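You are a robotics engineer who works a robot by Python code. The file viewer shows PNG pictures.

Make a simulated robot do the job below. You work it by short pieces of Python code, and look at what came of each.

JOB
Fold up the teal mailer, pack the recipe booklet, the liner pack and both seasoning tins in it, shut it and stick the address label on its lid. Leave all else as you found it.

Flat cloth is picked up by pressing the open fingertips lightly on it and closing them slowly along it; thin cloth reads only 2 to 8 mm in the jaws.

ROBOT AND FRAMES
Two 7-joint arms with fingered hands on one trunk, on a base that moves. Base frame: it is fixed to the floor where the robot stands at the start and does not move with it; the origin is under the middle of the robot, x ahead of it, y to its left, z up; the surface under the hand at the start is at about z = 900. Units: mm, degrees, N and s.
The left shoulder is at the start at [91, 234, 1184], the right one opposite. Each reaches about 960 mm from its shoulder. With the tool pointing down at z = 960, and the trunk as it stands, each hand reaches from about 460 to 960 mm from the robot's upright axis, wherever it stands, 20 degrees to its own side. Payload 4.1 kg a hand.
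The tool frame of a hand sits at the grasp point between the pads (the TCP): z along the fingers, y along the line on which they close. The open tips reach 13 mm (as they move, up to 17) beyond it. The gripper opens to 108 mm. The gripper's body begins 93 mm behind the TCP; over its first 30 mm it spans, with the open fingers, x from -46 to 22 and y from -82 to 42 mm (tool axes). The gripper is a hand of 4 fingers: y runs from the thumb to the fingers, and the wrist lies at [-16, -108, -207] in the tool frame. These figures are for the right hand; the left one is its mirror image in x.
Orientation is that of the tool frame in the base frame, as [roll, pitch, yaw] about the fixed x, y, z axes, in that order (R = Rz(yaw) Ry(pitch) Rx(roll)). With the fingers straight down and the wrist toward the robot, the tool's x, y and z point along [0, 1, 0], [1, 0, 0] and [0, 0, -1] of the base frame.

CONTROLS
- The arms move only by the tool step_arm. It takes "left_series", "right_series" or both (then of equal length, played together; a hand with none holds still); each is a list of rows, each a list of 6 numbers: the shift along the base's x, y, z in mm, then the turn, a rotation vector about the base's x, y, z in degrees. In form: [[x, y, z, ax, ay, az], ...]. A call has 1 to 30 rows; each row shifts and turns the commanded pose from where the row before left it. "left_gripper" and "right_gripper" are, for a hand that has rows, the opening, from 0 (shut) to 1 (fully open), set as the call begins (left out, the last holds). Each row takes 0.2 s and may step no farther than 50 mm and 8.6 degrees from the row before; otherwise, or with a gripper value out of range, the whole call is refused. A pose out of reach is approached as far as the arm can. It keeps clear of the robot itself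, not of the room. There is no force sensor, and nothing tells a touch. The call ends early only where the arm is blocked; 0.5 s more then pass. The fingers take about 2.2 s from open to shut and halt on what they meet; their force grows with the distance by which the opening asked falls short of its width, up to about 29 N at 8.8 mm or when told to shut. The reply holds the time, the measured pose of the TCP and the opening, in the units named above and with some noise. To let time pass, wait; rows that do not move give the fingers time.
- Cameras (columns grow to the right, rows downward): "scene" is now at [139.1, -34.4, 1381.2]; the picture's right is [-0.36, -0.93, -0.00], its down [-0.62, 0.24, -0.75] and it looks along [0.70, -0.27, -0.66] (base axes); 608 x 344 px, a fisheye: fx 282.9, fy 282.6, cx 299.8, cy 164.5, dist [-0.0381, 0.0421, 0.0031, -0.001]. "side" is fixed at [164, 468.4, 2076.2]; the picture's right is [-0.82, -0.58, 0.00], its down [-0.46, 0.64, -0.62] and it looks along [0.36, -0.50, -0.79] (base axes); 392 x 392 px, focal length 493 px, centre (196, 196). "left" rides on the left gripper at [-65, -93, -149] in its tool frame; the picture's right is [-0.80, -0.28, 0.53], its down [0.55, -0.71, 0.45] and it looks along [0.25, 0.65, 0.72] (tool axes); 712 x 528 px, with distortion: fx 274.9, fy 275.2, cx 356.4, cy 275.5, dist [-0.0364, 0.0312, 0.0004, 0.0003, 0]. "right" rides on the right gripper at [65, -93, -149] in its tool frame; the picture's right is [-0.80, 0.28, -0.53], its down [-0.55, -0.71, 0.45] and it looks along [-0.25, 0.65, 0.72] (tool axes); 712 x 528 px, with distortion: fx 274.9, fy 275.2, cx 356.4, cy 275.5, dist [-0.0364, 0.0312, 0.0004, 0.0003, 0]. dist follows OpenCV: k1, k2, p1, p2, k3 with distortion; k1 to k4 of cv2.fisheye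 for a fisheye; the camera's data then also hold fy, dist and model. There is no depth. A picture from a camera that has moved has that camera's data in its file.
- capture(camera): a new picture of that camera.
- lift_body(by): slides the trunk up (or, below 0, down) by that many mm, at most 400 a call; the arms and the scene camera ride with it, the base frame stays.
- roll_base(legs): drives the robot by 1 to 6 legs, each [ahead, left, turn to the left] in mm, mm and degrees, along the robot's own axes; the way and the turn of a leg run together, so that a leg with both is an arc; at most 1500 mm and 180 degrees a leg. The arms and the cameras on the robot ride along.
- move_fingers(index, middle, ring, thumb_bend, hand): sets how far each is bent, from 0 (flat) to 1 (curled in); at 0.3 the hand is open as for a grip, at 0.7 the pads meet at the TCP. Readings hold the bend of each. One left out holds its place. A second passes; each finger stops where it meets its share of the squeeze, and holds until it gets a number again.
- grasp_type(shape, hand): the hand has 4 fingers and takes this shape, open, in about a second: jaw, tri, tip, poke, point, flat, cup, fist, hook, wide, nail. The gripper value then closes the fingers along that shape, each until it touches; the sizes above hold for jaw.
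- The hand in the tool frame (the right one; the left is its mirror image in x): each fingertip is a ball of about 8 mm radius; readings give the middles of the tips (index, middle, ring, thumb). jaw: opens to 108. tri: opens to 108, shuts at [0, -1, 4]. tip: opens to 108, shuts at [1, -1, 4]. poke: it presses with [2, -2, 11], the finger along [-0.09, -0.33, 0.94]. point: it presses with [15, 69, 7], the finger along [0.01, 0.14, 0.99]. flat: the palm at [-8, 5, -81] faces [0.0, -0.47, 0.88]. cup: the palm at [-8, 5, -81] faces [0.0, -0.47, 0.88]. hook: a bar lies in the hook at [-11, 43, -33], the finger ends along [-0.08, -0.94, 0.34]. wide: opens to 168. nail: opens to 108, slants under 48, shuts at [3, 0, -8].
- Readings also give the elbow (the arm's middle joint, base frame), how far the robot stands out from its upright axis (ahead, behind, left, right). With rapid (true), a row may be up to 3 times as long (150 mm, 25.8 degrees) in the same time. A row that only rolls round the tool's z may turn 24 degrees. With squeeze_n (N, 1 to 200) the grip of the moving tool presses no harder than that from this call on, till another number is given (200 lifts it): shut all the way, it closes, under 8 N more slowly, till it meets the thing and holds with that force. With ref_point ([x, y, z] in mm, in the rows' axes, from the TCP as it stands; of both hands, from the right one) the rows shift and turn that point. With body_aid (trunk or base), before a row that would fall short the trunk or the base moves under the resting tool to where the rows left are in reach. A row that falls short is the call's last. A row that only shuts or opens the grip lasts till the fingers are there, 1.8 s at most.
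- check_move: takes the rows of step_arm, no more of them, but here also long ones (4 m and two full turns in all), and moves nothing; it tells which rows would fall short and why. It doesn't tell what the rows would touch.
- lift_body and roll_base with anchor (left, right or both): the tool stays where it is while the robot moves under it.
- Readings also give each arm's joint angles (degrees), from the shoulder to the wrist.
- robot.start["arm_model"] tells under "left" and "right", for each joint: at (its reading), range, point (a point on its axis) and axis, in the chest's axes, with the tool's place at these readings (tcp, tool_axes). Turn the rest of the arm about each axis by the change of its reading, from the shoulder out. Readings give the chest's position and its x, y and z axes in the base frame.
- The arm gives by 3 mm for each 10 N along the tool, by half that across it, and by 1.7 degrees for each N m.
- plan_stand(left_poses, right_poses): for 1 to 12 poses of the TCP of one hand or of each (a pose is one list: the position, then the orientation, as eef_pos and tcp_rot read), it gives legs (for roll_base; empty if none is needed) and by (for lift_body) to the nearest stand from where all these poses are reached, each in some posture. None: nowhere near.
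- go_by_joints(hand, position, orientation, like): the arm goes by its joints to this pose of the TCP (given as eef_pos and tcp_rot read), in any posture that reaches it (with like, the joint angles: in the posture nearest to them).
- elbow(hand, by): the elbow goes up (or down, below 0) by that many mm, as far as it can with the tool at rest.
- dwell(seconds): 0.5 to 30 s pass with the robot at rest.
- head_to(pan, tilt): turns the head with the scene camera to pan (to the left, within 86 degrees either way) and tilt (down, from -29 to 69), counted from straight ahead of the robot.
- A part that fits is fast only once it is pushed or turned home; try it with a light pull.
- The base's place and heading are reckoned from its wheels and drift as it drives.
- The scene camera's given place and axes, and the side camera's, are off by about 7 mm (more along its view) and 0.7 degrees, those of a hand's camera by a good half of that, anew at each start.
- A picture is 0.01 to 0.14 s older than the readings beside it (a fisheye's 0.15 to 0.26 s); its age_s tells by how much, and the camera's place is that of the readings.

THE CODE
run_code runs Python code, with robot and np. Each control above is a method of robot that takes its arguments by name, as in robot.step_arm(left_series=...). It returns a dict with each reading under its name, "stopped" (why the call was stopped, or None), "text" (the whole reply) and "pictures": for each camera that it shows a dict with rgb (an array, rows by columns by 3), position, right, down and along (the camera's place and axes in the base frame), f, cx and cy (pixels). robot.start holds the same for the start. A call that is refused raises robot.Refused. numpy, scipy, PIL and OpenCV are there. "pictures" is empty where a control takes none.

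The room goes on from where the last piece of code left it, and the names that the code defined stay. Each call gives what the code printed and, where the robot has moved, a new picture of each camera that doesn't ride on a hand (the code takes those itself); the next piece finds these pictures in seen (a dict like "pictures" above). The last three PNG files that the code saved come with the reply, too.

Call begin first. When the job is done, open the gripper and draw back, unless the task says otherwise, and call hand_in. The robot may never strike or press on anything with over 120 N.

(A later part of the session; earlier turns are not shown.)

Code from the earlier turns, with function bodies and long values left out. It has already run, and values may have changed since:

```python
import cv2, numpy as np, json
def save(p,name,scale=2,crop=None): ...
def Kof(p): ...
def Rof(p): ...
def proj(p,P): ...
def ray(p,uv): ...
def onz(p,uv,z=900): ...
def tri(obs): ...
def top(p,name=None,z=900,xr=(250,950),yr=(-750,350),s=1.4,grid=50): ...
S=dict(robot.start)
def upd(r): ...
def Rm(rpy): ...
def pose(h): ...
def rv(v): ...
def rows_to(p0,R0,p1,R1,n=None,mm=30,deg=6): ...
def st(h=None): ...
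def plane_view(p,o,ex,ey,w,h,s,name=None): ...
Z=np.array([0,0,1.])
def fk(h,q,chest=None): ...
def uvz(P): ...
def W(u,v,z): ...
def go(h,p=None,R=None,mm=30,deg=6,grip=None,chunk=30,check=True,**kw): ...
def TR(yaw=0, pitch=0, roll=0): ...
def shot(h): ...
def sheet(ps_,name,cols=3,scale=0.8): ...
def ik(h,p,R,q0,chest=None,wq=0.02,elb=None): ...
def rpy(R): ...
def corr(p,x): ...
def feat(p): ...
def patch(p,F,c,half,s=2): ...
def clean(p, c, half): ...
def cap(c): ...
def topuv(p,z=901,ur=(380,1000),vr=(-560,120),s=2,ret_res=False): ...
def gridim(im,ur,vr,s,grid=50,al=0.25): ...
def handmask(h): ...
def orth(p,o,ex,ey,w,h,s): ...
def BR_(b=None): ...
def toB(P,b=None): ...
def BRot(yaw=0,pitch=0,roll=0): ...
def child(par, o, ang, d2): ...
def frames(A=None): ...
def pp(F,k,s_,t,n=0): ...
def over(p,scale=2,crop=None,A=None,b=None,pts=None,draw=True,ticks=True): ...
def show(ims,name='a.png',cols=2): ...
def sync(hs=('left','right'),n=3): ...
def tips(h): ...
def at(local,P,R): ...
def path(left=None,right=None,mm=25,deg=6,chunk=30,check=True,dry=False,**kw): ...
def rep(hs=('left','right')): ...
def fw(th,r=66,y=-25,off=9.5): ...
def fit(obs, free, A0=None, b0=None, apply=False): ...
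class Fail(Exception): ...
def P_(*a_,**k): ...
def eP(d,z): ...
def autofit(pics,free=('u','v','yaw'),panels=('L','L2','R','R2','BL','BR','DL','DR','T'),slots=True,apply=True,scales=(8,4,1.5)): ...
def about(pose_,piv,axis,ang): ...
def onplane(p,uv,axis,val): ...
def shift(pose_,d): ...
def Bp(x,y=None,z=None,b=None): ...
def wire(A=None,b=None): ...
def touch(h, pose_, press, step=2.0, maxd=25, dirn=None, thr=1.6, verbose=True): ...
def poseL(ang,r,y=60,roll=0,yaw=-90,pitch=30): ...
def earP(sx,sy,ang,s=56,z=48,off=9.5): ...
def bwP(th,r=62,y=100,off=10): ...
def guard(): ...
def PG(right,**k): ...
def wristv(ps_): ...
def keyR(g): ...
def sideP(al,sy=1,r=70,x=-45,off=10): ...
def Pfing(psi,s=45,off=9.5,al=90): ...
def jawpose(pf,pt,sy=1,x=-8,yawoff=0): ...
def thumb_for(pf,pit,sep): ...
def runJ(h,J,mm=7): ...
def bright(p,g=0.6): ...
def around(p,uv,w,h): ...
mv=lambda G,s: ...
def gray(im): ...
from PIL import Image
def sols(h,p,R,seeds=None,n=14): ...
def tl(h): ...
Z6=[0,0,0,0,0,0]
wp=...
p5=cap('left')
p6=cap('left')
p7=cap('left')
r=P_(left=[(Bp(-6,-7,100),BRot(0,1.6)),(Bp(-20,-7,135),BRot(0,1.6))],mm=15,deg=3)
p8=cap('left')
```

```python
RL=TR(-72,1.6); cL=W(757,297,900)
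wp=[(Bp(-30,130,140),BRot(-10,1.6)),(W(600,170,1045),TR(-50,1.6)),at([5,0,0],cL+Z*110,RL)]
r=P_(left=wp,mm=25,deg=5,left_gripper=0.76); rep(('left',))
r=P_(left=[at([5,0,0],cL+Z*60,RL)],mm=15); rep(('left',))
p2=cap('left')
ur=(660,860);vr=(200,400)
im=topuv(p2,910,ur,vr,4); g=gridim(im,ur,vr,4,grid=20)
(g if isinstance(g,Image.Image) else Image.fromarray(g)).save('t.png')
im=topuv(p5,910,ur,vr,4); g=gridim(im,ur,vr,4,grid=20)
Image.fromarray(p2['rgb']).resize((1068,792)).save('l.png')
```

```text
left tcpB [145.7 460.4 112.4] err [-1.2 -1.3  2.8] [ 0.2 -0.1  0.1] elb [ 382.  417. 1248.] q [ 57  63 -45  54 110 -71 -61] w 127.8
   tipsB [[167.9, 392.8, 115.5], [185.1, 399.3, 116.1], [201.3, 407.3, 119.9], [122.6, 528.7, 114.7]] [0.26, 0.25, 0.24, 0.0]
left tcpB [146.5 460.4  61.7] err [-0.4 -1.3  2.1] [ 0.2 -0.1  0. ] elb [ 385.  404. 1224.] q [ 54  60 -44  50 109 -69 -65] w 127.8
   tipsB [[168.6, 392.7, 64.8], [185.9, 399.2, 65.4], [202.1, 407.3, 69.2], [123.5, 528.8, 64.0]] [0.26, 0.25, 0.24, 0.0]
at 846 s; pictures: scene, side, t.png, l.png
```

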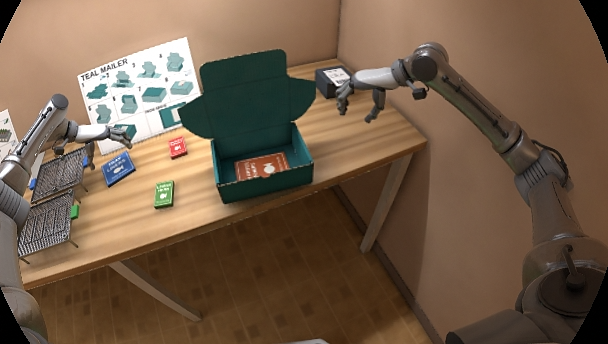

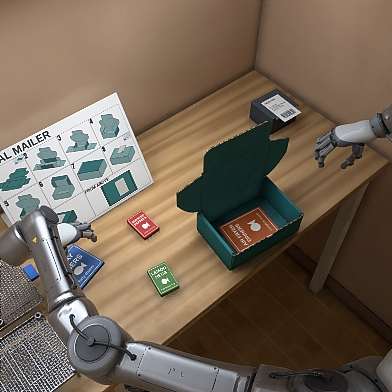

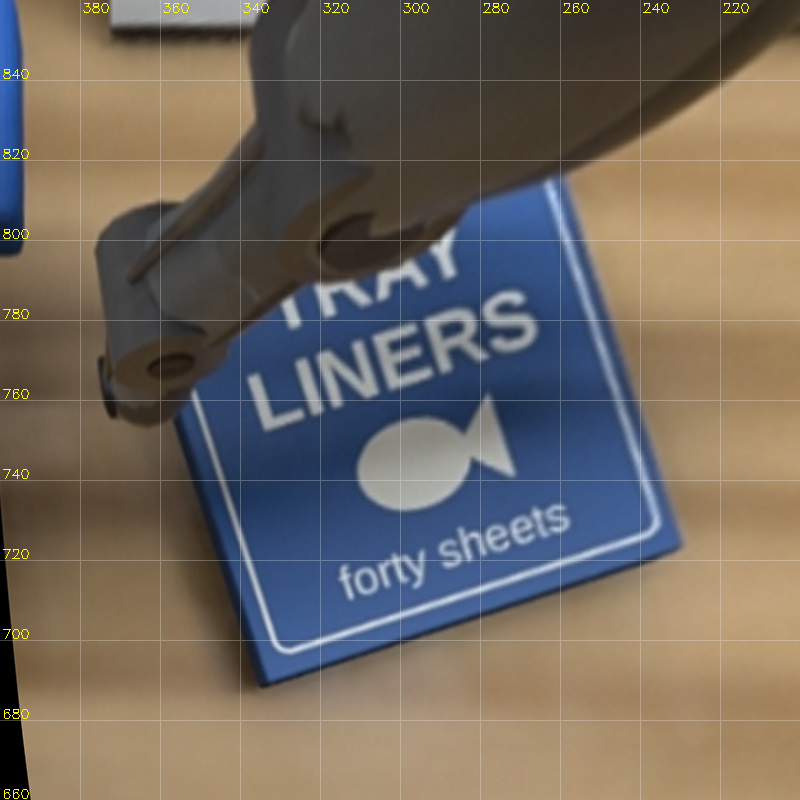

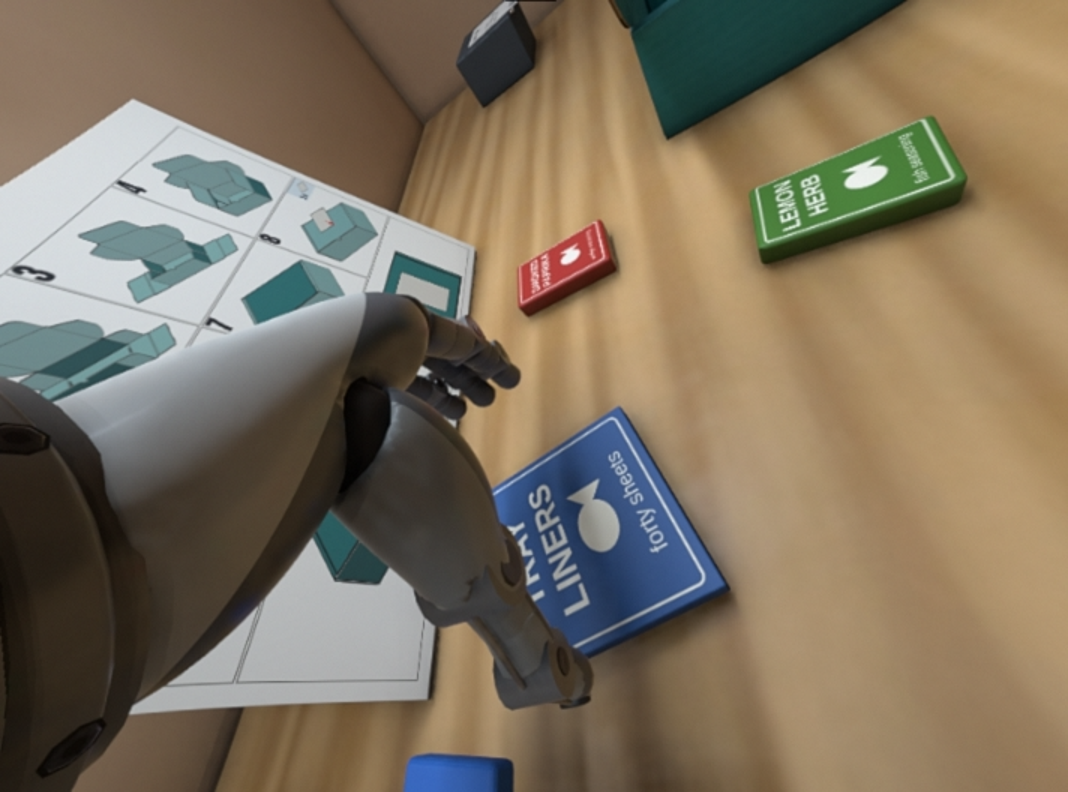

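```python
cL=W(758.7,299,900); RL=TR(-71.8,1.2)
r=P_(left=[at([5,0,0],cL+Z*25,RL)],mm=10,left_gripper=0.74); 
r=P_(left=[at([5,0,0],cL+Z*8,RL)],mm=4); rep(('left',))
print([np.round(uvz(t),1) for t in tips('left')])
r=robot.step_arm(left_series=[Z6]*7,left_gripper=0.4,squeeze_n=15); upd(r); rep(('left',))
print([np.round(uvz(t),1) for t in tips('left')])
p3=cap('left')
r=P_(left=[at([5,0,0],cL+Z*30,RL)],mm=4); r=robot.dwell(seconds=0.8); upd(r); rep(('left',))
p4=cap('left')
show([p3['rgb'],p4['rgb']],cols=2)
```

```text
left tcpB [148.1 463.4  10.2] err [-0.2 -0.5  2.6] [-0.2 -0.1 -0.2] elb [ 399.  368. 1203.] q [ 55  53 -44  37 109 -69 -74] w 125.0
   tipsB [[169.3, 396.8, 13.2], [186.7, 403.9, 11.7], [201.4, 411.5, 16.4], [126.2, 529.4, 11.8]] [0.27, 0.26, 0.25, 0.07]
[array([766.9, 228.4, 913.6]), array([785.1, 233.4, 912.1]), array([800.6, 239.1, 916.8]), array([739.6, 365.1, 912.2])]
left tcpB [148.8 461.7  12.6] err [ 0.5 -2.2  5. ] [-0.4 -0.1 -0.1] elb [ 398.  373. 1203.] q [ 55  53 -44  37 109 -69 -74] w 104.5
   tipsB [[167.4, 402.7, 11.1], [182.9, 412.1, 10.7], [197.5, 418.7, 13.4], [129.2, 520.4, 9.4]] [0.3, 0.31, 0.31, 0.31]
[array([765.7, 234.4, 911.5]), array([782.2, 241.9, 911.1]), array([797.5, 246.8, 913.8]), array([741.5, 355.8, 909.8])]
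left tcpB [148.2 461.8  32.6] err [-0.1 -2.1  3. ] [-0.2 -0.1 -0.2] elb [ 391.  386. 1212.] q [ 54  56 -44  43 109 -69 -70] w 67.1
   tipsB [[158.2, 420.4, 29.4], [174.9, 428.7, 29.5], [190.9, 435.4, 34.6], [134.7, 501.5, 28.5]] [0.45, 0.46, 0.45, 0.45]
at 855 s; pictures: scene, side, a.png
```

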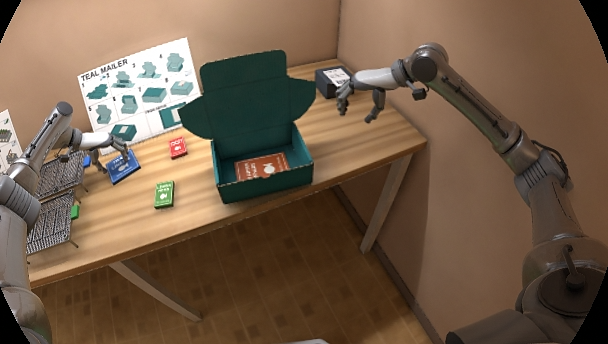

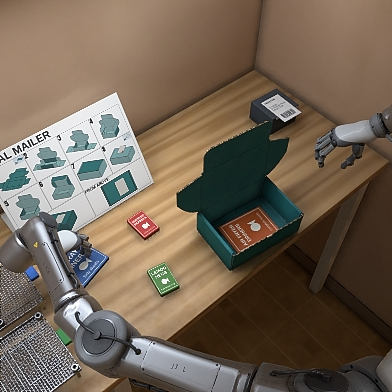

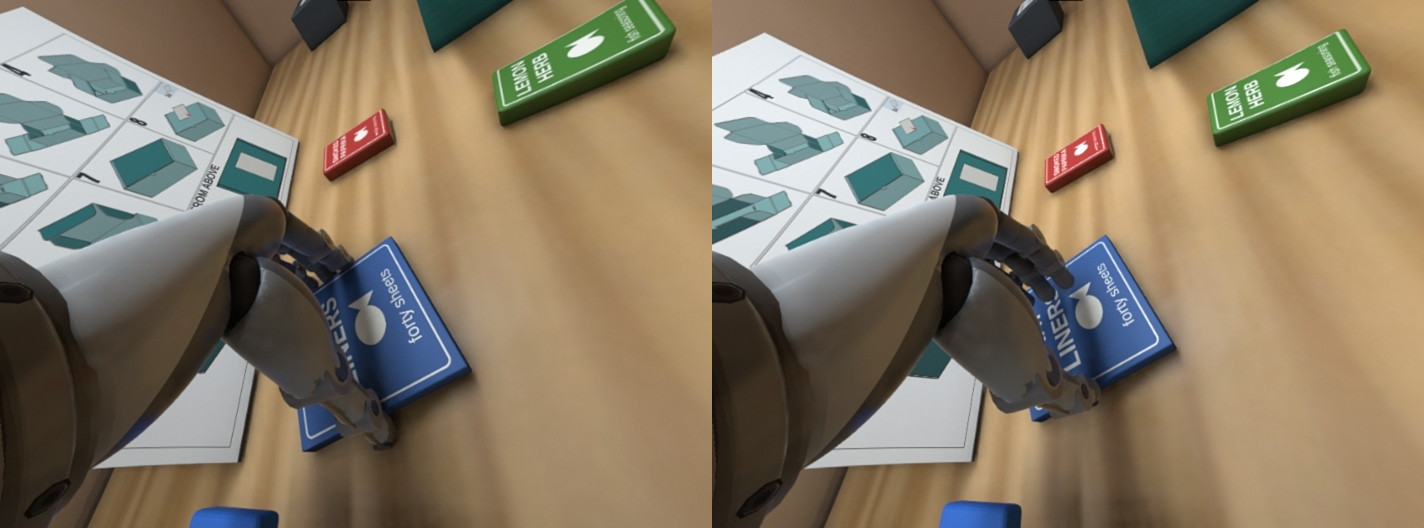

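```python
r=robot.step_arm(left_series=[Z6]*5,left_gripper=0.74); upd(r)
r=P_(left=[at([5,0,0],cL+Z*40,RL)],mm=8); rep(('left',))
p2=cap('left')
im=topuv(p2,910,ur,vr,4); g=gridim(im,ur,vr,4,grid=20)
(g if isinstance(g,Image.Image) else Image.fromarray(g)).save('t.png')
print([np.round(uvz(t),1) for t in tips('left')])
```

```text
left tcpB [147.1 463.4  42.2] err [-1.3 -0.5  2.6] [-0.1 -0.2 -0.2] elb [ 391.  395. 1215.] q [ 54  57 -44  45 109 -70 -68] w 119.3
   tipsB [[168.2, 398.6, 43.1], [185.9, 403.6, 43.5], [200.5, 411.0, 48.3], [124.7, 529.7, 43.1]] [0.25, 0.26, 0.25, 0.1]
[array([766. , 230.3, 943.5]), array([784.2, 233.2, 943.9]), array([799.5, 238.8, 948.7]), array([738.2, 365.5, 943.5])]
at 862 s; pictures: scene, side, t.png
```

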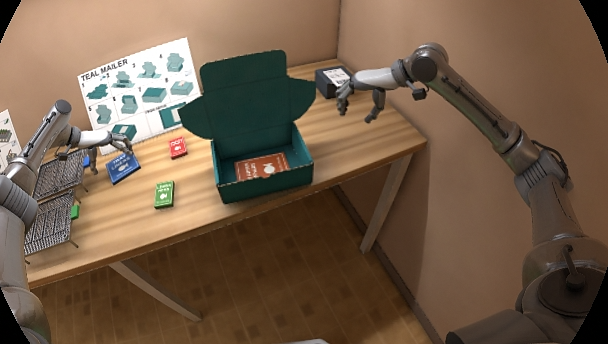

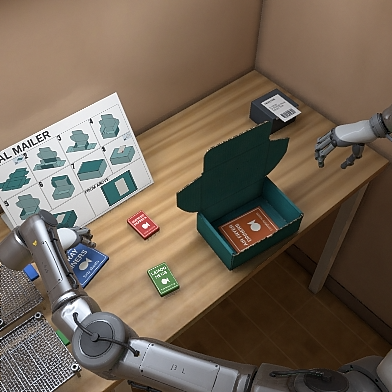

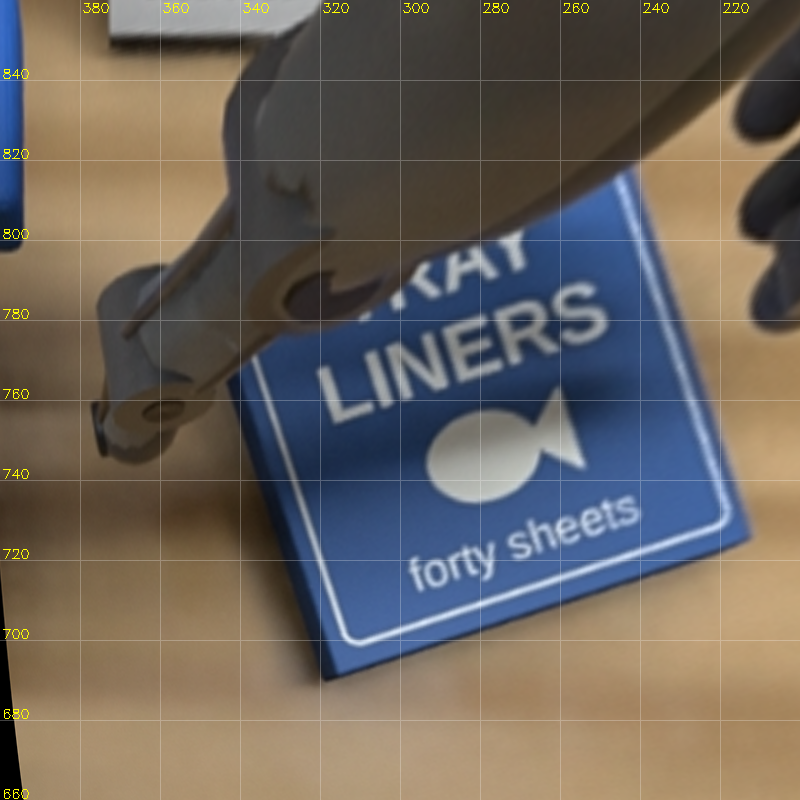

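```python
cL=W(760.7,282.5,900); RL=TR(-71.8,1.0)
r=P_(left=[at([5,0,0],cL+Z*35,RL),at([5,0,0],cL+Z*18,RL)],mm=8); 
for zz in [7,4.5,2.5]:
    r=P_(left=[at([5,0,0],cL+Z*zz,RL)],mm=4); rep(('left',))
    T=[np.round(uvz(t),1) for t in tips('left')]; print(zz,T)
    if min(T[0][2],T[1][2])<908.3: break
r=robot.step_arm(left_series=[Z6]*7,left_gripper=0.4,squeeze_n=15); upd(r); rep(('left',))
print([np.round(uvz(t),1) for t in tips('left')])
p3=cap('left')
r=P_(left=[at([5,0,0],cL+Z*22,RL)],mm=4); r=robot.dwell(seconds=0.8); upd(r); rep(('left',))
p4=cap('left')
show([p3['rgb'],p4['rgb']],cols=2)
```

```text
left tcpB [152.6 446.3   7.9] err [ 0.3 -1.5  1.3] [-0.1 -0.2 -0.2] elb [ 396.  370. 1198.] q [ 54  53 -44  41 107 -68 -70] w 119.3
   tipsB [[173.7, 381.5, 8.6], [191.4, 386.4, 9.0], [206.0, 393.8, 13.7], [130.3, 512.5, 9.1]] [0.25, 0.26, 0.25, 0.1]
7 [array([769.5, 212.6, 909. ]), array([787.7, 215.5, 909.4]), array([803. , 221.1, 914.1]), array([741.7, 347.8, 909.5])]
left tcpB [152.7 445.1   6.5] err [ 0.5 -2.6  2.4] [-0.1 -0.2 -0.1] elb [ 398.  368. 1196.] q [ 54  52 -43  40 107 -68 -71] w 122.0
   tipsB [[173.8, 377.5, 8.6], [191.7, 385.4, 7.6], [206.2, 392.7, 12.3], [131.0, 511.9, 8.5]] [0.25, 0.26, 0.25, 0.1]
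4.5 [array([769.2, 208.6, 909. ]), array([787.8, 214.4, 908. ]), array([803.1, 220. , 912.7]), array([742.3, 347.2, 908.9])]
left tcpB [153.4 445.4  10.7] err [ 1.2 -2.3  6.6] [-0.3 -0.4 -0.1] elb [ 398.  367. 1196.] q [ 54  53 -43  40 107 -68 -71] w 99.8
   tipsB [[169.1, 389.7, 7.3], [185.6, 397.6, 8.7], [202.1, 404.1, 10.6], [133.7, 506.0, 8.9]] [0.33, 0.34, 0.33, 0.32]
[array([765.9, 221.4, 907.7]), array([783.2, 227.3, 909.1]), array([800.3, 231.7, 911. ]), array([744.4, 341. , 909.3])]
left tcpB [151.4 446.6  24. ] err [-0.8 -1.2  2.4] [ 0.  -0.2 -0.1] elb [ 397.  379. 1208.] q [ 55  55 -46  44 110 -67 -69] w 103.5
   tipsB [[168.6, 391.4, 19.9], [183.9, 399.9, 21.1], [199.7, 406.5, 24.5], [132.1, 507.8, 21.4]] [0.33, 0.34, 0.33, 0.27]
at 869 s; pictures: scene, side, a.png
```

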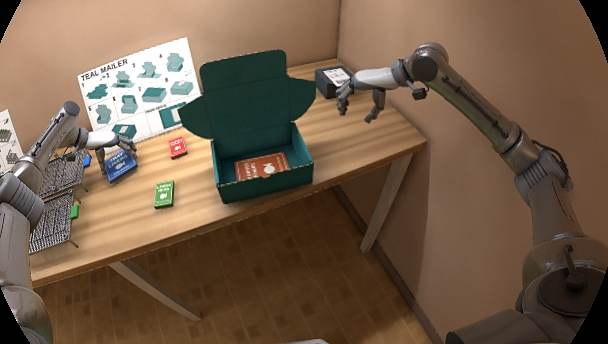

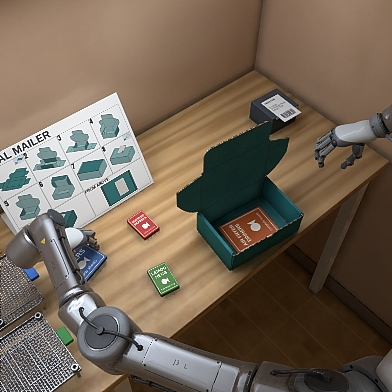

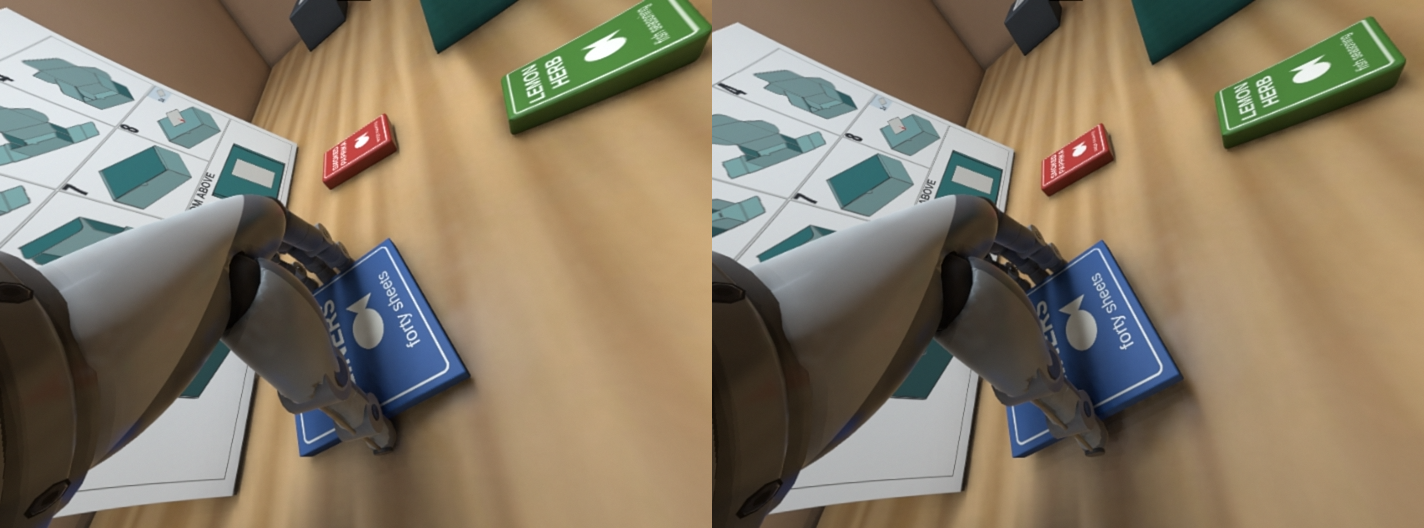

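```python
r=P_(left=[at([5,0,0],cL+Z*45,RL),(W(640,230,945),TR(-80,1.0))],mm=10,deg=3); r=robot.dwell(seconds=0.6); upd(r); rep(('left',))
p5=cap('left')
if S['left_grip_width']>98:
    r=P_(left=[(Bp(-8,260,125),BRot(-84,1.0))],mm=10,deg=3); rep(('left',))
p6=cap('left')
show([p5['rgb'],p6['rgb']],cols=2)
```

```text
left tcpB [ 43.5 383.5  46.8] err [ 0.5 -0.1  2.2] [-0.  -0.1  0.1] elb [ 325.  482. 1233.] q [ 43  72 -48  89 110 -55 -50] w 103.5
   tipsB [[51.1, 326.5, 42.5], [68.7, 332.0, 44.1], [85.8, 337.2, 47.2], [32.9, 446.8, 44.2]] [0.33, 0.34, 0.34, 0.23]
left tcpB [ -7.4 258.9 125.2] err [ 0.6 -1.1  0.2] [ 0.  -0.3 -0.2] elb [ 347.  467. 1257.] q [ 50  72 -49 107 104 -58 -36] w 103.5
   tipsB [[-10.8, 201.5, 120.7], [7.5, 203.6, 122.4], [26.1, 205.4, 124.4], [-5.8, 323.1, 122.7]] [0.33, 0.34, 0.33, 0.25]
at 878 s; pictures: scene, side, a.png
```

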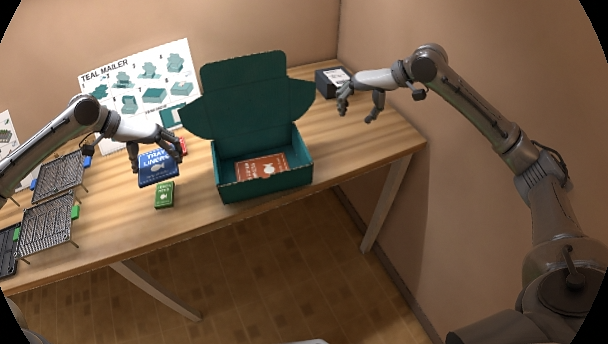

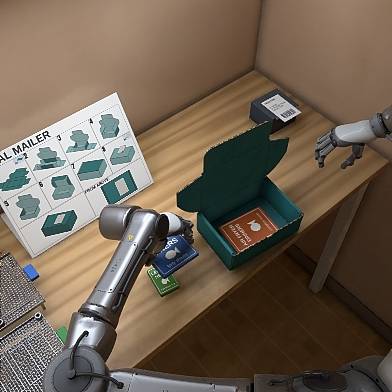

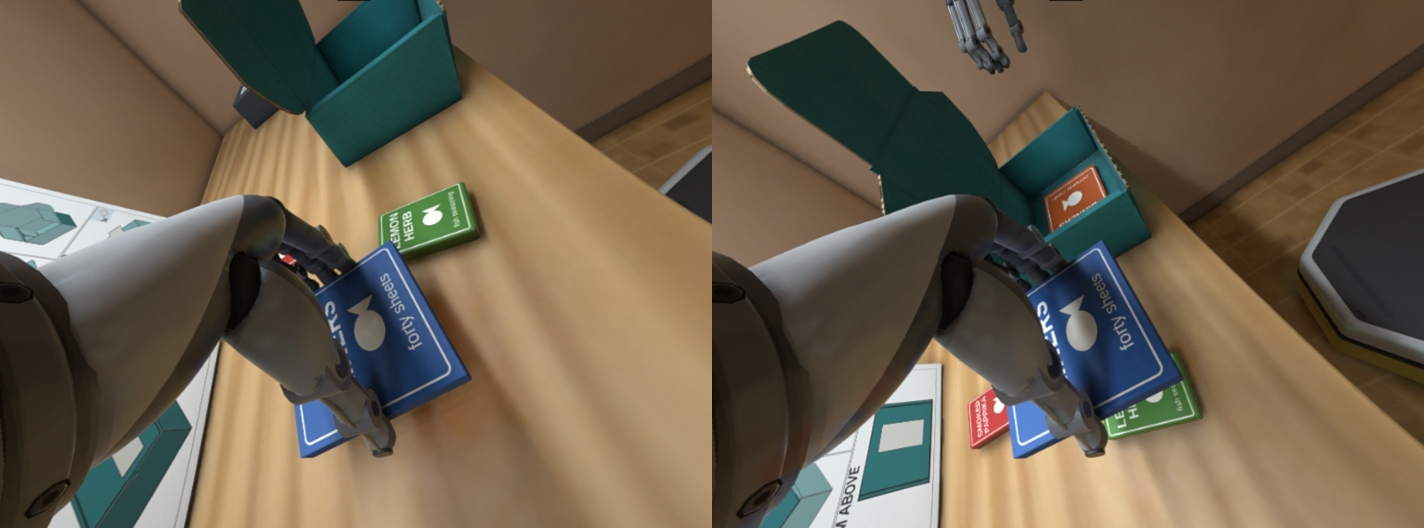

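```python
RP=BRot(-86,1.0)
r=P_(left=[(Bp(-10,120,125),BRot(-84,1.0)),(Bp(-7,-6,125),RP)],mm=14,deg=3); rep(('left',))
p5=cap('left')
r=P_(left=[(Bp(-7,-6,35),RP)],mm=8,deg=3); rep(('left',))
p6=cap('left')
show([over(p5,scale=1.3),over(p6,scale=1.3)],cols=2)
```

```text
left tcpB [ -6.8  -8.8 126.4] err [ 0.2 -2.8  1.4] [-0.1 -0.4 -0.3] elb [ 431.  276. 1219.] q [ 66  42 -60 100  83 -58 -11] w 103.5
   tipsB [[-12.3, -66.0, 122.0], [6.0, -64.6, 123.8], [24.2, -62.9, 126.9], [-2.8, 55.3, 123.8]] [0.33, 0.34, 0.33, 0.23]
left tcpB [-7.  -6.1 35.9] err [-0.  -0.1  0.9] [ 0.  -0.3 -0.4] elb [ 421.  275. 1169.] q [ 60  39 -64  95  79 -52 -15] w 103.5
   tipsB [[-11.4, -63.4, 32.0], [7.0, -61.2, 32.8], [25.2, -61.5, 37.2], [-2.9, 58.0, 33.4]] [0.33, 0.34, 0.34, 0.19]
at 887 s; pictures: scene, side, a.png
```

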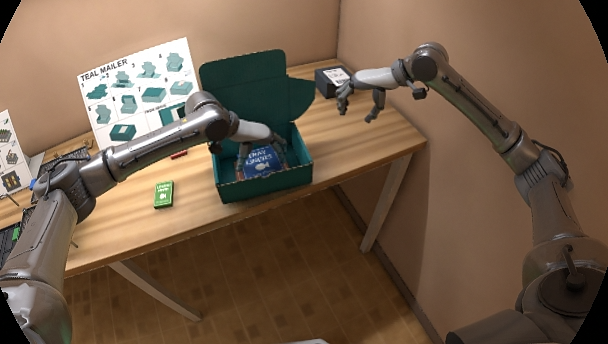

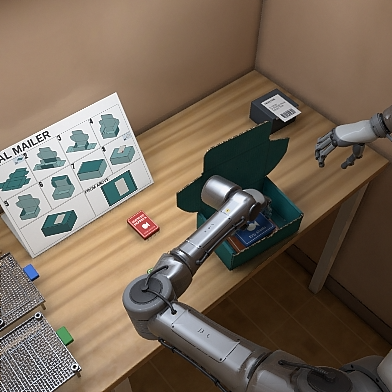

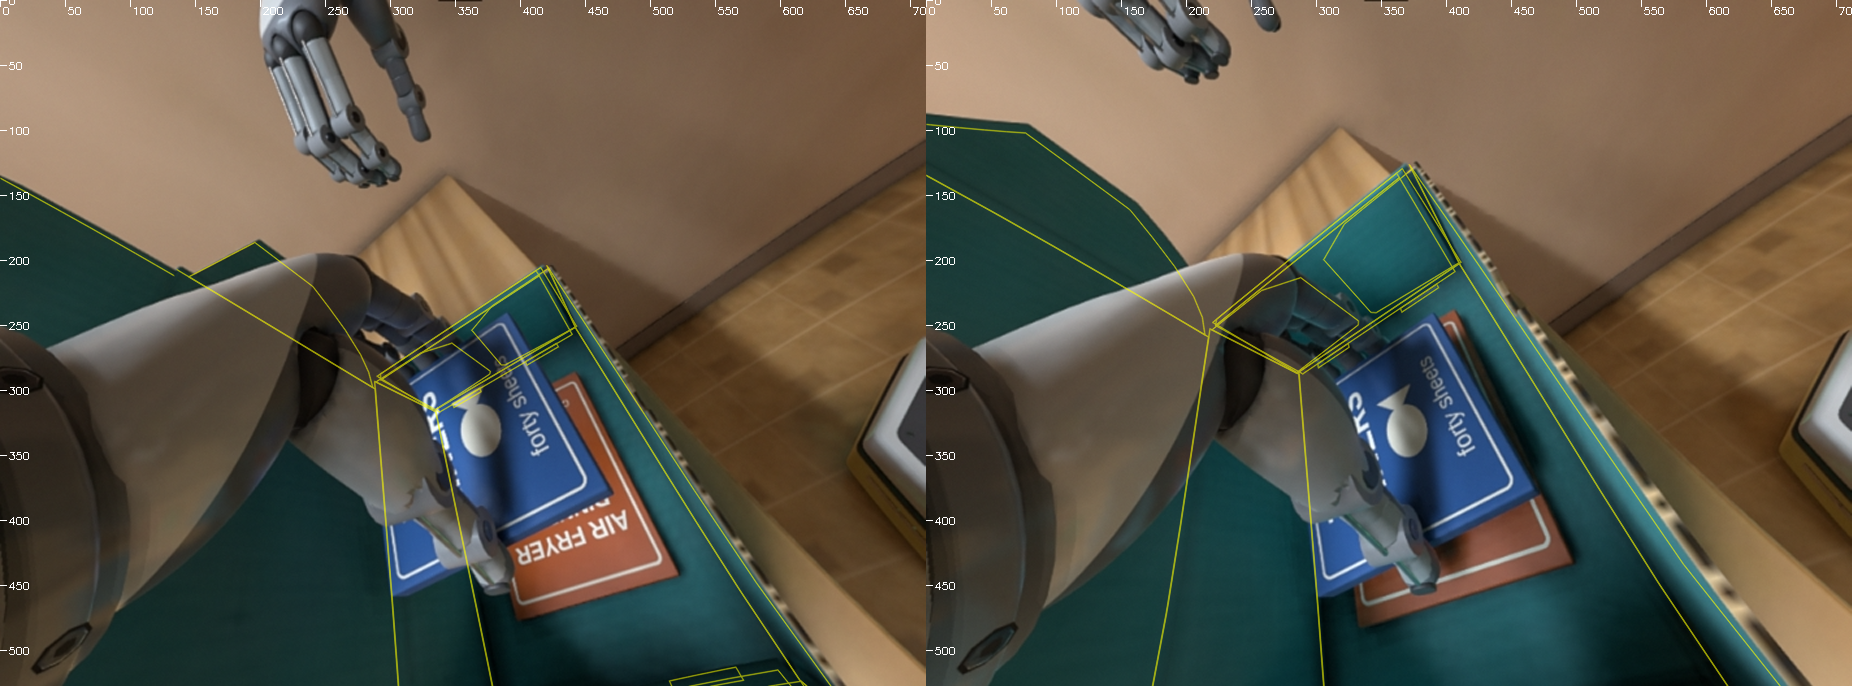

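```python
r=P_(left=[(Bp(-6,-6,22),RP)],mm=4,deg=3); rep(('left',))
r=robot.step_arm(left_series=[Z6]*6,left_gripper=0.73); upd(r); rep(('left',))
r=P_(left=[(Bp(-6,-6,50),RP)],mm=6,deg=3)
r=P_(left=[(Bp(-10,-6,125),RP)],mm=15,deg=3); rep(('left',))
p5=cap('left')
r=P_(left=[(Bp(-15,120,130),RP),(W(575,138,1020),TR(-100.5,0))],mm=20,deg=4)
r=robot.grasp_type(shape='jaw',hand='left'); upd(r)
RT1=TR(-100.5,0); cT=W(578,138,900)
r=P_(left=[at([5,0,0],cT+Z*60,RT1)],mm=15,left_gripper=0.72); rep(('left',))
p2=cap('left')
ur=(490,670);vr=(50,230)
im=topuv(p2,915,ur,vr,4); g=gridim(im,ur,vr,4,grid=20)
(g if isinstance(g,Image.Image) else Image.fromarray(g)).save('t.png')
show([p5['rgb'],p2['rgb']],cols=2)
```

```text
left tcpB [-5.  -7.  23.6] err [ 1.  -1.   1.6] [ 0.1 -0.3 -0.3] elb [ 415.  275. 1165.] q [ 59  38 -65  94  79 -51 -16] w 103.5
   tipsB [[-9.3, -64.4, 19.6], [9.1, -62.1, 20.4], [27.3, -62.4, 24.7], [-1.1, 57.0, 21.2]] [0.33, 0.34, 0.34, 0.19]
left tcpB [-4.4 -6.1 23.3] err [ 1.6 -0.1  1.3] [ 0.  -0.3 -0.4] elb [ 416.  271. 1165.] q [ 59  38 -65  94  79 -51 -16] w 123.3
   tipsB [[-8.6, -75.5, 25.0], [9.6, -74.5, 24.4], [28.6, -74.0, 28.5], [-1.2, 63.8, 25.0]] [0.28, 0.26, 0.26, 0.1]
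left tcpB [ -8.5  -7.1 125. ] err [ 1.5 -1.1  0. ] [ 0.  -0.3 -0.3] elb [ 432.  282. 1221.] q [ 66  43 -61 101  84 -57 -10] w 123.4
   tipsB [[-12.6, -76.6, 126.7], [5.6, -75.5, 126.1], [24.6, -75.0, 130.2], [-5.5, 62.8, 126.7]] [0.28, 0.26, 0.26, 0.1]
left tcpB [-12.8 286.7  60.5] err [-0.   1.3  0.9] [-0.3 -0.1  0.1] elb [ 344.  464. 1225.] q [ 47  69 -50 100 108 -62 -54] w 77.2
   tipsB [[-24.4, 241.4, 56.6], [-6.1, 238.6, 56.1], [10.4, 238.3, 61.1], [-4.5, 332.9, 56.9]] [0.41, 0.41, 0.41, 0.42]
at 900 s; pictures: scene, side, t.png, a.png
```

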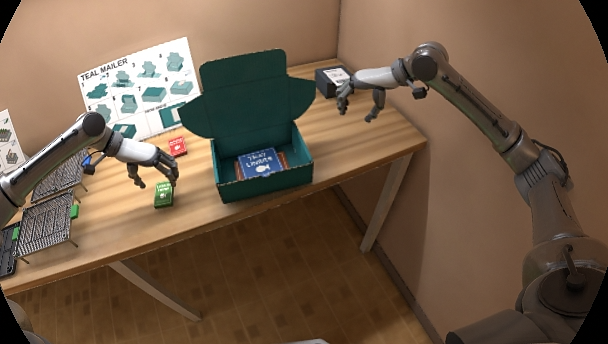

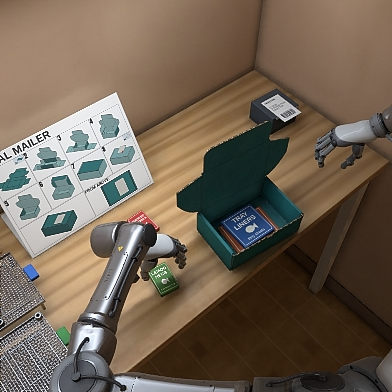

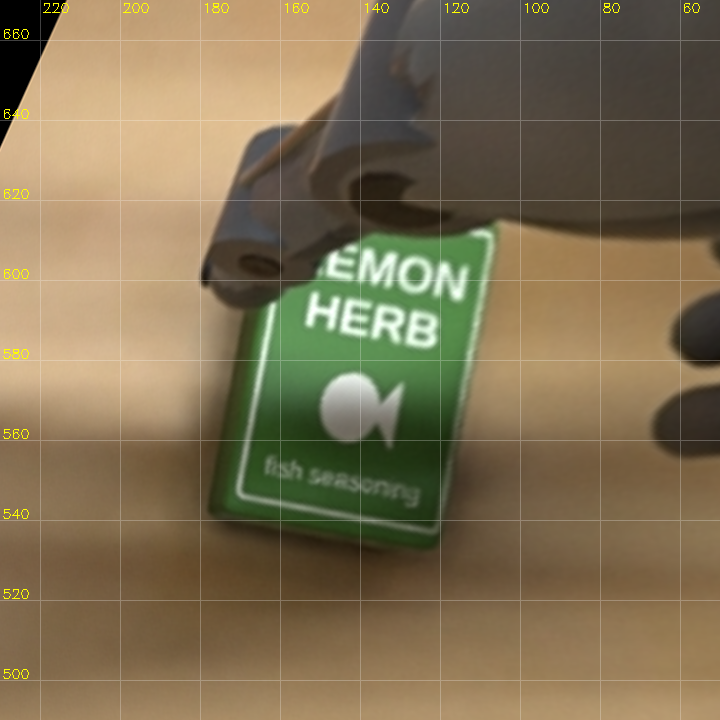

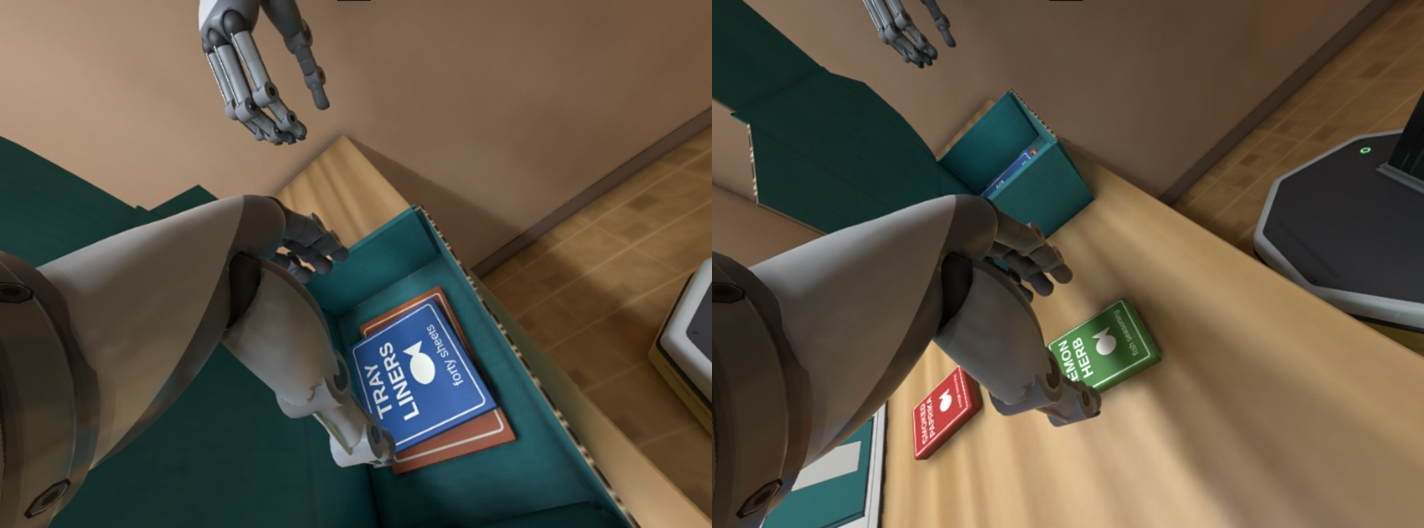

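```python
cT=W(578.5,139.5,900); RT1=TR(-100.5,0)
r=P_(left=[at([5,0,0],cT+Z*28,RT1)],mm=10,left_gripper=0.66)
r=P_(left=[at([5,0,0],cT+Z*12.5,RT1)],mm=5); rep(('left',))
r=robot.step_arm(left_series=[Z6]*6,left_gripper=0.2,squeeze_n=12); upd(r); rep(('left',))
p3=cap('left')
r=P_(left=[at([5,0,0],cT+Z*32,RT1)],mm=5); r=robot.dwell(seconds=0.6); upd(r); rep(('left',))
p4=cap('left')
show([p3['rgb'],p4['rgb']],cols=2)
```

```text
left tcpB [-11.7 286.   12.5] err [ 0.8 -0.9  0.4] [-0.4 -0.1  0.1] elb [ 345.  455. 1203.] q [ 45  66 -53  97 107 -59 -57] w 71.0
   tipsB [[-24.1, 243.6, 8.3], [-4.3, 242.0, 7.9], [12.5, 241.1, 12.7], [-3.7, 328.9, 9.5]] [0.44, 0.44, 0.44, 0.44]
left tcpB [-11.6 286.3  12.4] err [ 0.9 -0.6  0.3] [-0.3 -0.1  0.1] elb [ 345.  455. 1203.] q [ 45  66 -53  97 106 -59 -57] w 50.5
   tipsB [[-21.9, 253.3, 8.5], [-4.1, 252.2, 8.5], [13.5, 251.7, 13.0], [-6.2, 320.7, 9.2]] [0.52, 0.51, 0.51, 0.52]
left tcpB [-11.8 287.2  33.4] err [0.7 0.3 1.8] [-0.4 -0.1  0.1] elb [ 346.  459. 1214.] q [ 46  68 -52  98 107 -60 -56] w 50.0
   tipsB [[-22.4, 254.6, 29.6], [-4.3, 253.1, 29.5], [13.3, 252.6, 34.1], [-6.5, 321.6, 30.1]] [0.51, 0.51, 0.51, 0.52]
at 906 s; pictures: scene, side, a.png
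```

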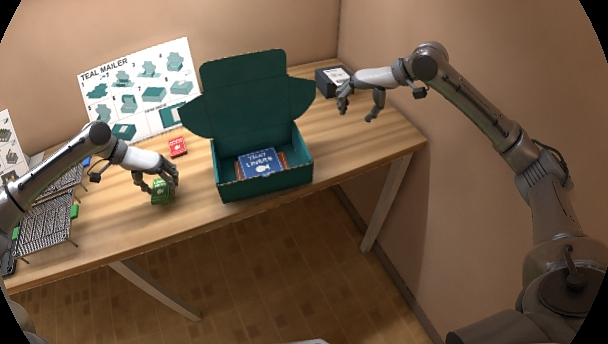

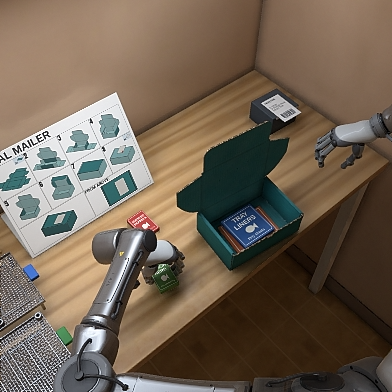

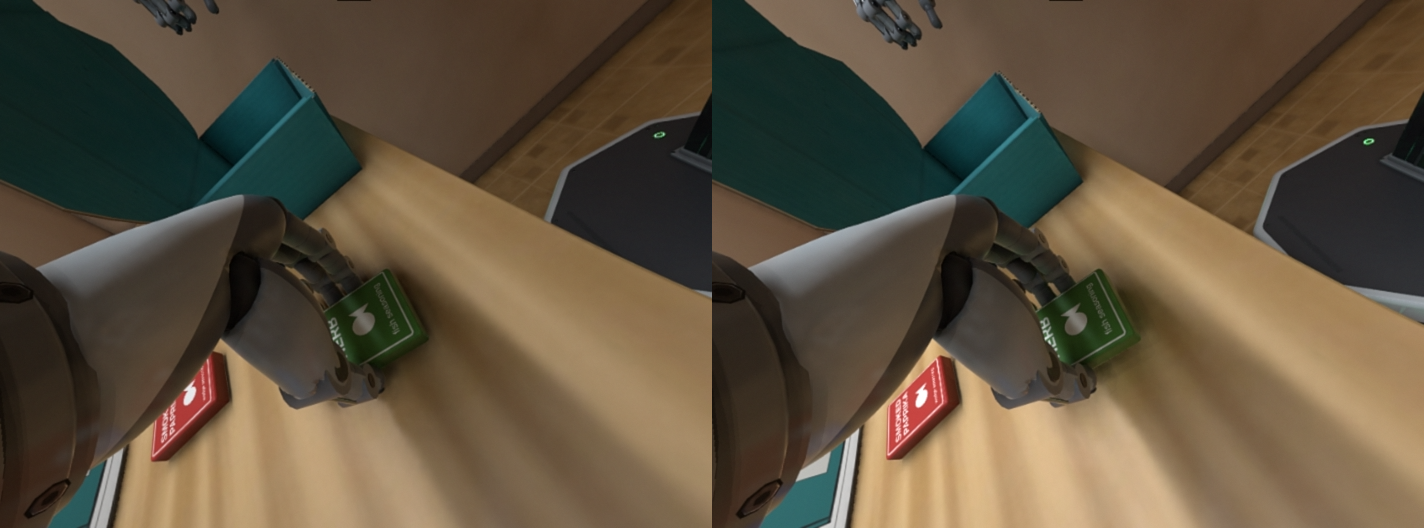

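```python
RP=BRot(-86,0)
r=P_(left=[(Bp(-12,260,125),BRot(-88,0)),(Bp(-10,150,125),RP),(Bp(-9,34,125),RP)],mm=16,deg=3); rep(('left',))
r=P_(left=[(Bp(-9,34,48),RP)],mm=10); r=P_(left=[(Bp(-9,34,34.5),RP)],mm=4); rep(('left',))
p5=cap('left')
r=robot.step_arm(left_series=[Z6]*5,left_gripper=0.62); upd(r); rep(('left',))
r=P_(left=[(Bp(-9,34,60),RP)],mm=6); r=P_(left=[(Bp(-12,34,130),RP)],mm=15)
p6=cap('left')
RT2=TR(-89,0); cT=W(756,76,900)
r=P_(left=[(Bp(-15,200,135),RP),(W(600,170,1040),TR(-85,0)),(W(745,130,1030),RT2),at([5,0,0],cT+Z*60,RT2)],mm=20,deg=4,left_gripper=0.72,dry=True)
show([p5['rgb'],p6['rgb']],cols=2)
print(toB(cT))
```

```text
left tcpB [ -9.2  33.6 127.1] err [-0.2 -0.4  2.1] [-0.1  0.  -0.1] elb [ 425.  314. 1226.] q [ 65  48 -60 103  86 -58 -12] w 49.8
   tipsB [[-15.4, -0.1, 123.3], [2.0, 0.9, 122.7], [20.3, 2.6, 127.6], [-8.4, 68.4, 123.9]] [0.51, 0.51, 0.51, 0.52]
left tcpB [-7.5 32.7 37.2] err [ 1.5 -1.3  2.7] [-0.2 -0.1 -0.2] elb [ 411.  305. 1175.] q [ 58  44 -63  98  81 -52 -17] w 49.8
   tipsB [[-13.7, -1.0, 33.4], [3.7, -0.0, 32.8], [20.6, 0.9, 37.0], [-6.6, 67.6, 34.0]] [0.51, 0.51, 0.51, 0.52]
left tcpB [-7.8 32.2 37. ] err [ 1.2 -1.8  2.5] [-0.2 -0.1 -0. ] elb [ 411.  305. 1175.] q [ 58  44 -63  98  80 -52 -17] w 68.0
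   tipsB [[-12.8, -9.9, 33.0], [5.0, -8.3, 33.4], [23.8, -6.9, 36.7], [-6.6, 73.0, 34.2]] [0.45, 0.44, 0.45, 0.45]
[176.20932355 244.2263792   -0.4       ]
at 921 s; pictures: scene, side, a.png
```

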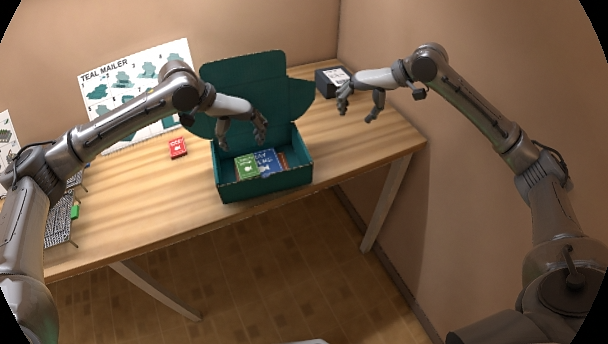

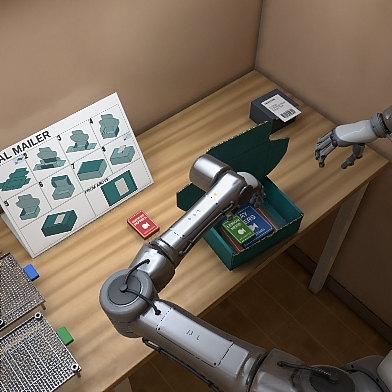

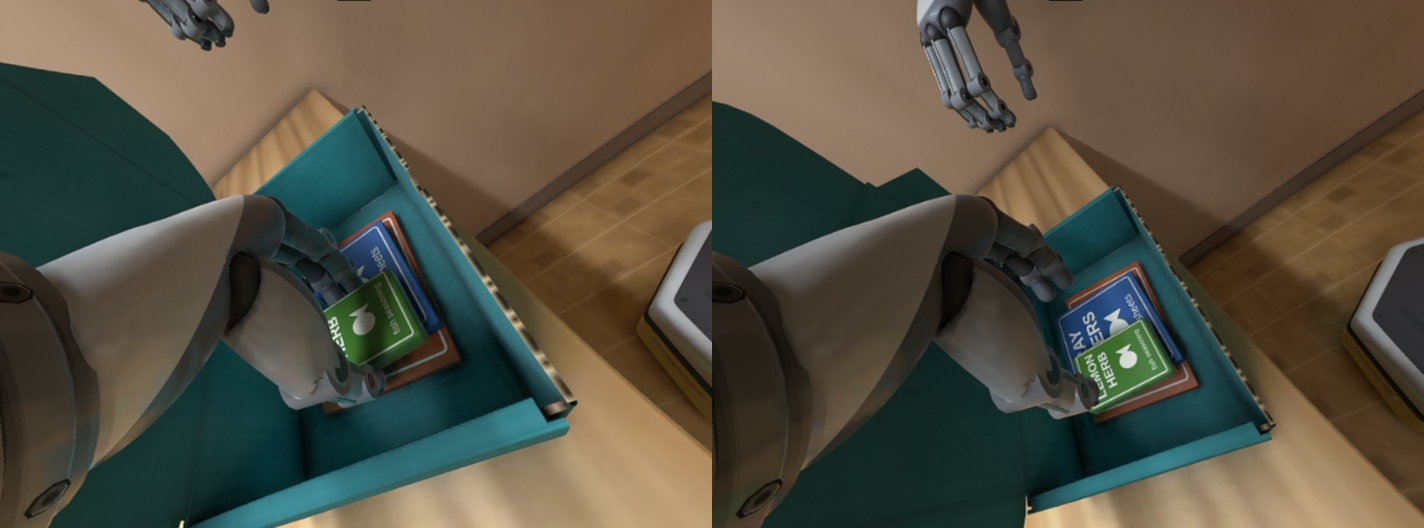

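```python
r=P_(left=[(Bp(-15,200,135),RP),(W(590,190,1040),TR(-88,0)),(W(745,170,1030),RT2),at([5,0,0],cT+Z*60,RT2)],mm=22,deg=4,left_gripper=0.68); rep(('left',))
p2=cap('left')
ur=(670,850);vr=(-10,170)
im=topuv(p2,915,ur,vr,4); g=gridim(im,ur,vr,4,grid=20)
(g if isinstance(g,Image.Image) else Image.fromarray(g)).save('t.png')
```

```text
left tcpB [172.2 241.6  61.3] err [ 1.  -1.9  1.7] [ 0.2 -0.   0.1] elb [ 433.  274. 1218.] q [ 66  42 -50  46 104 -72 -64] w 73.7
   tipsB [[170.9, 196.5, 56.7], [188.1, 200.1, 56.8], [205.9, 200.5, 60.6], [171.2, 285.2, 58.8]] [0.43, 0.43, 0.43, 0.42]
at 928 s; pictures: scene, side, t.png
```

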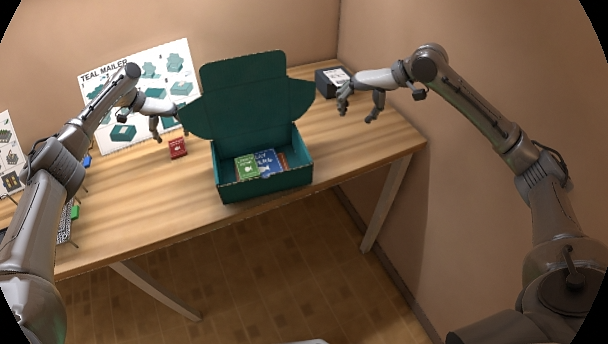

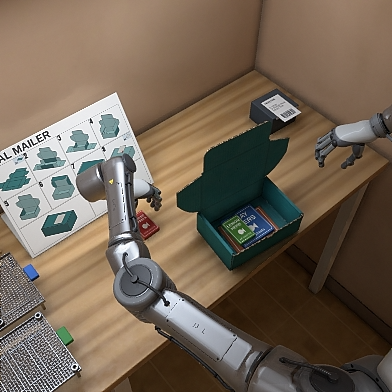

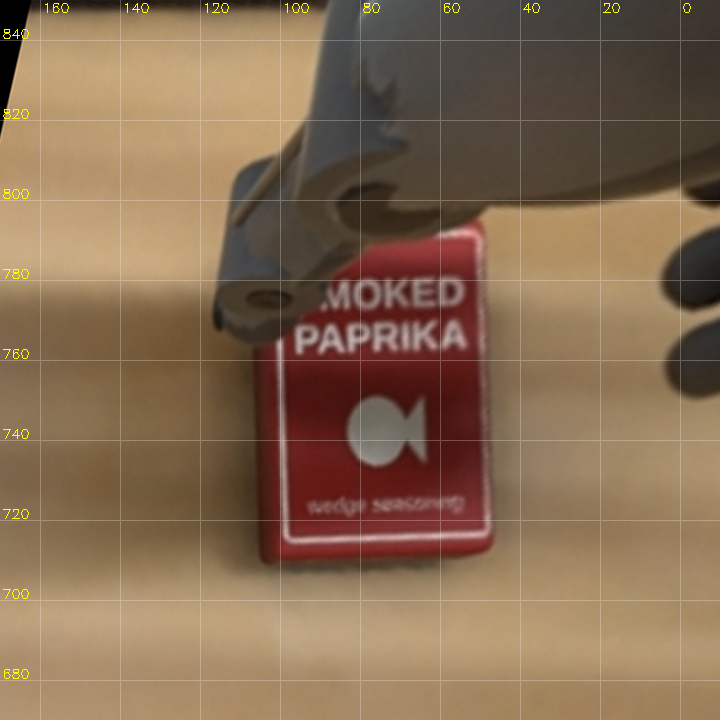

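```python
cT=W(753.5,76.5,900); RT2=TR(-88.5,0)
r=P_(left=[at([5,0,0],cT+Z*28,RT2)],mm=10)
r=P_(left=[at([5,0,0],cT+Z*11.5,RT2)],mm=5); rep(('left',))
r=robot.step_arm(left_series=[Z6]*6,left_gripper=0.2,squeeze_n=12); upd(r); rep(('left',))
p3=cap('left')
r=P_(left=[at([5,0,0],cT+Z*32,RT2)],mm=5); r=robot.dwell(seconds=0.6); upd(r); rep(('left',))
p4=cap('left')
show([p3['rgb'],p4['rgb']],cols=2)
```

```text
left tcpB [171.3 242.4  12.6] err [ 2.6 -1.3  1.5] [-0.1  0.   0. ] elb [ 432.  255. 1196.] q [ 64  37 -49  38 102 -70 -70] w 73.9
   tipsB [[170.3, 197.3, 8.3], [185.9, 199.0, 9.3], [205.3, 201.6, 12.2], [170.0, 286.0, 9.8]] [0.43, 0.43, 0.43, 0.42]
left tcpB [170.  243.1  12. ] err [ 1.3 -0.6  0.9] [-0.2  0.1  0.1] elb [ 428.  256. 1199.] q [ 64  38 -49  39 102 -70 -70] w 50.8
   tipsB [[166.1, 210.6, 8.4], [183.5, 212.0, 8.5], [202.1, 215.6, 12.2], [167.8, 278.0, 8.8]] [0.52, 0.52, 0.52, 0.52]
left tcpB [170.5 243.2  32.4] err [ 1.7 -0.5  0.8] [0.  0.1 0. ] elb [ 432.  270. 1209.] q [ 64  40 -51  43 104 -70 -67] w 49.9
   tipsB [[166.4, 210.7, 28.7], [183.8, 212.1, 28.8], [202.4, 215.6, 32.5], [168.3, 278.0, 29.3]] [0.52, 0.52, 0.52, 0.51]
at 935 s; pictures: scene, side, a.png
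```

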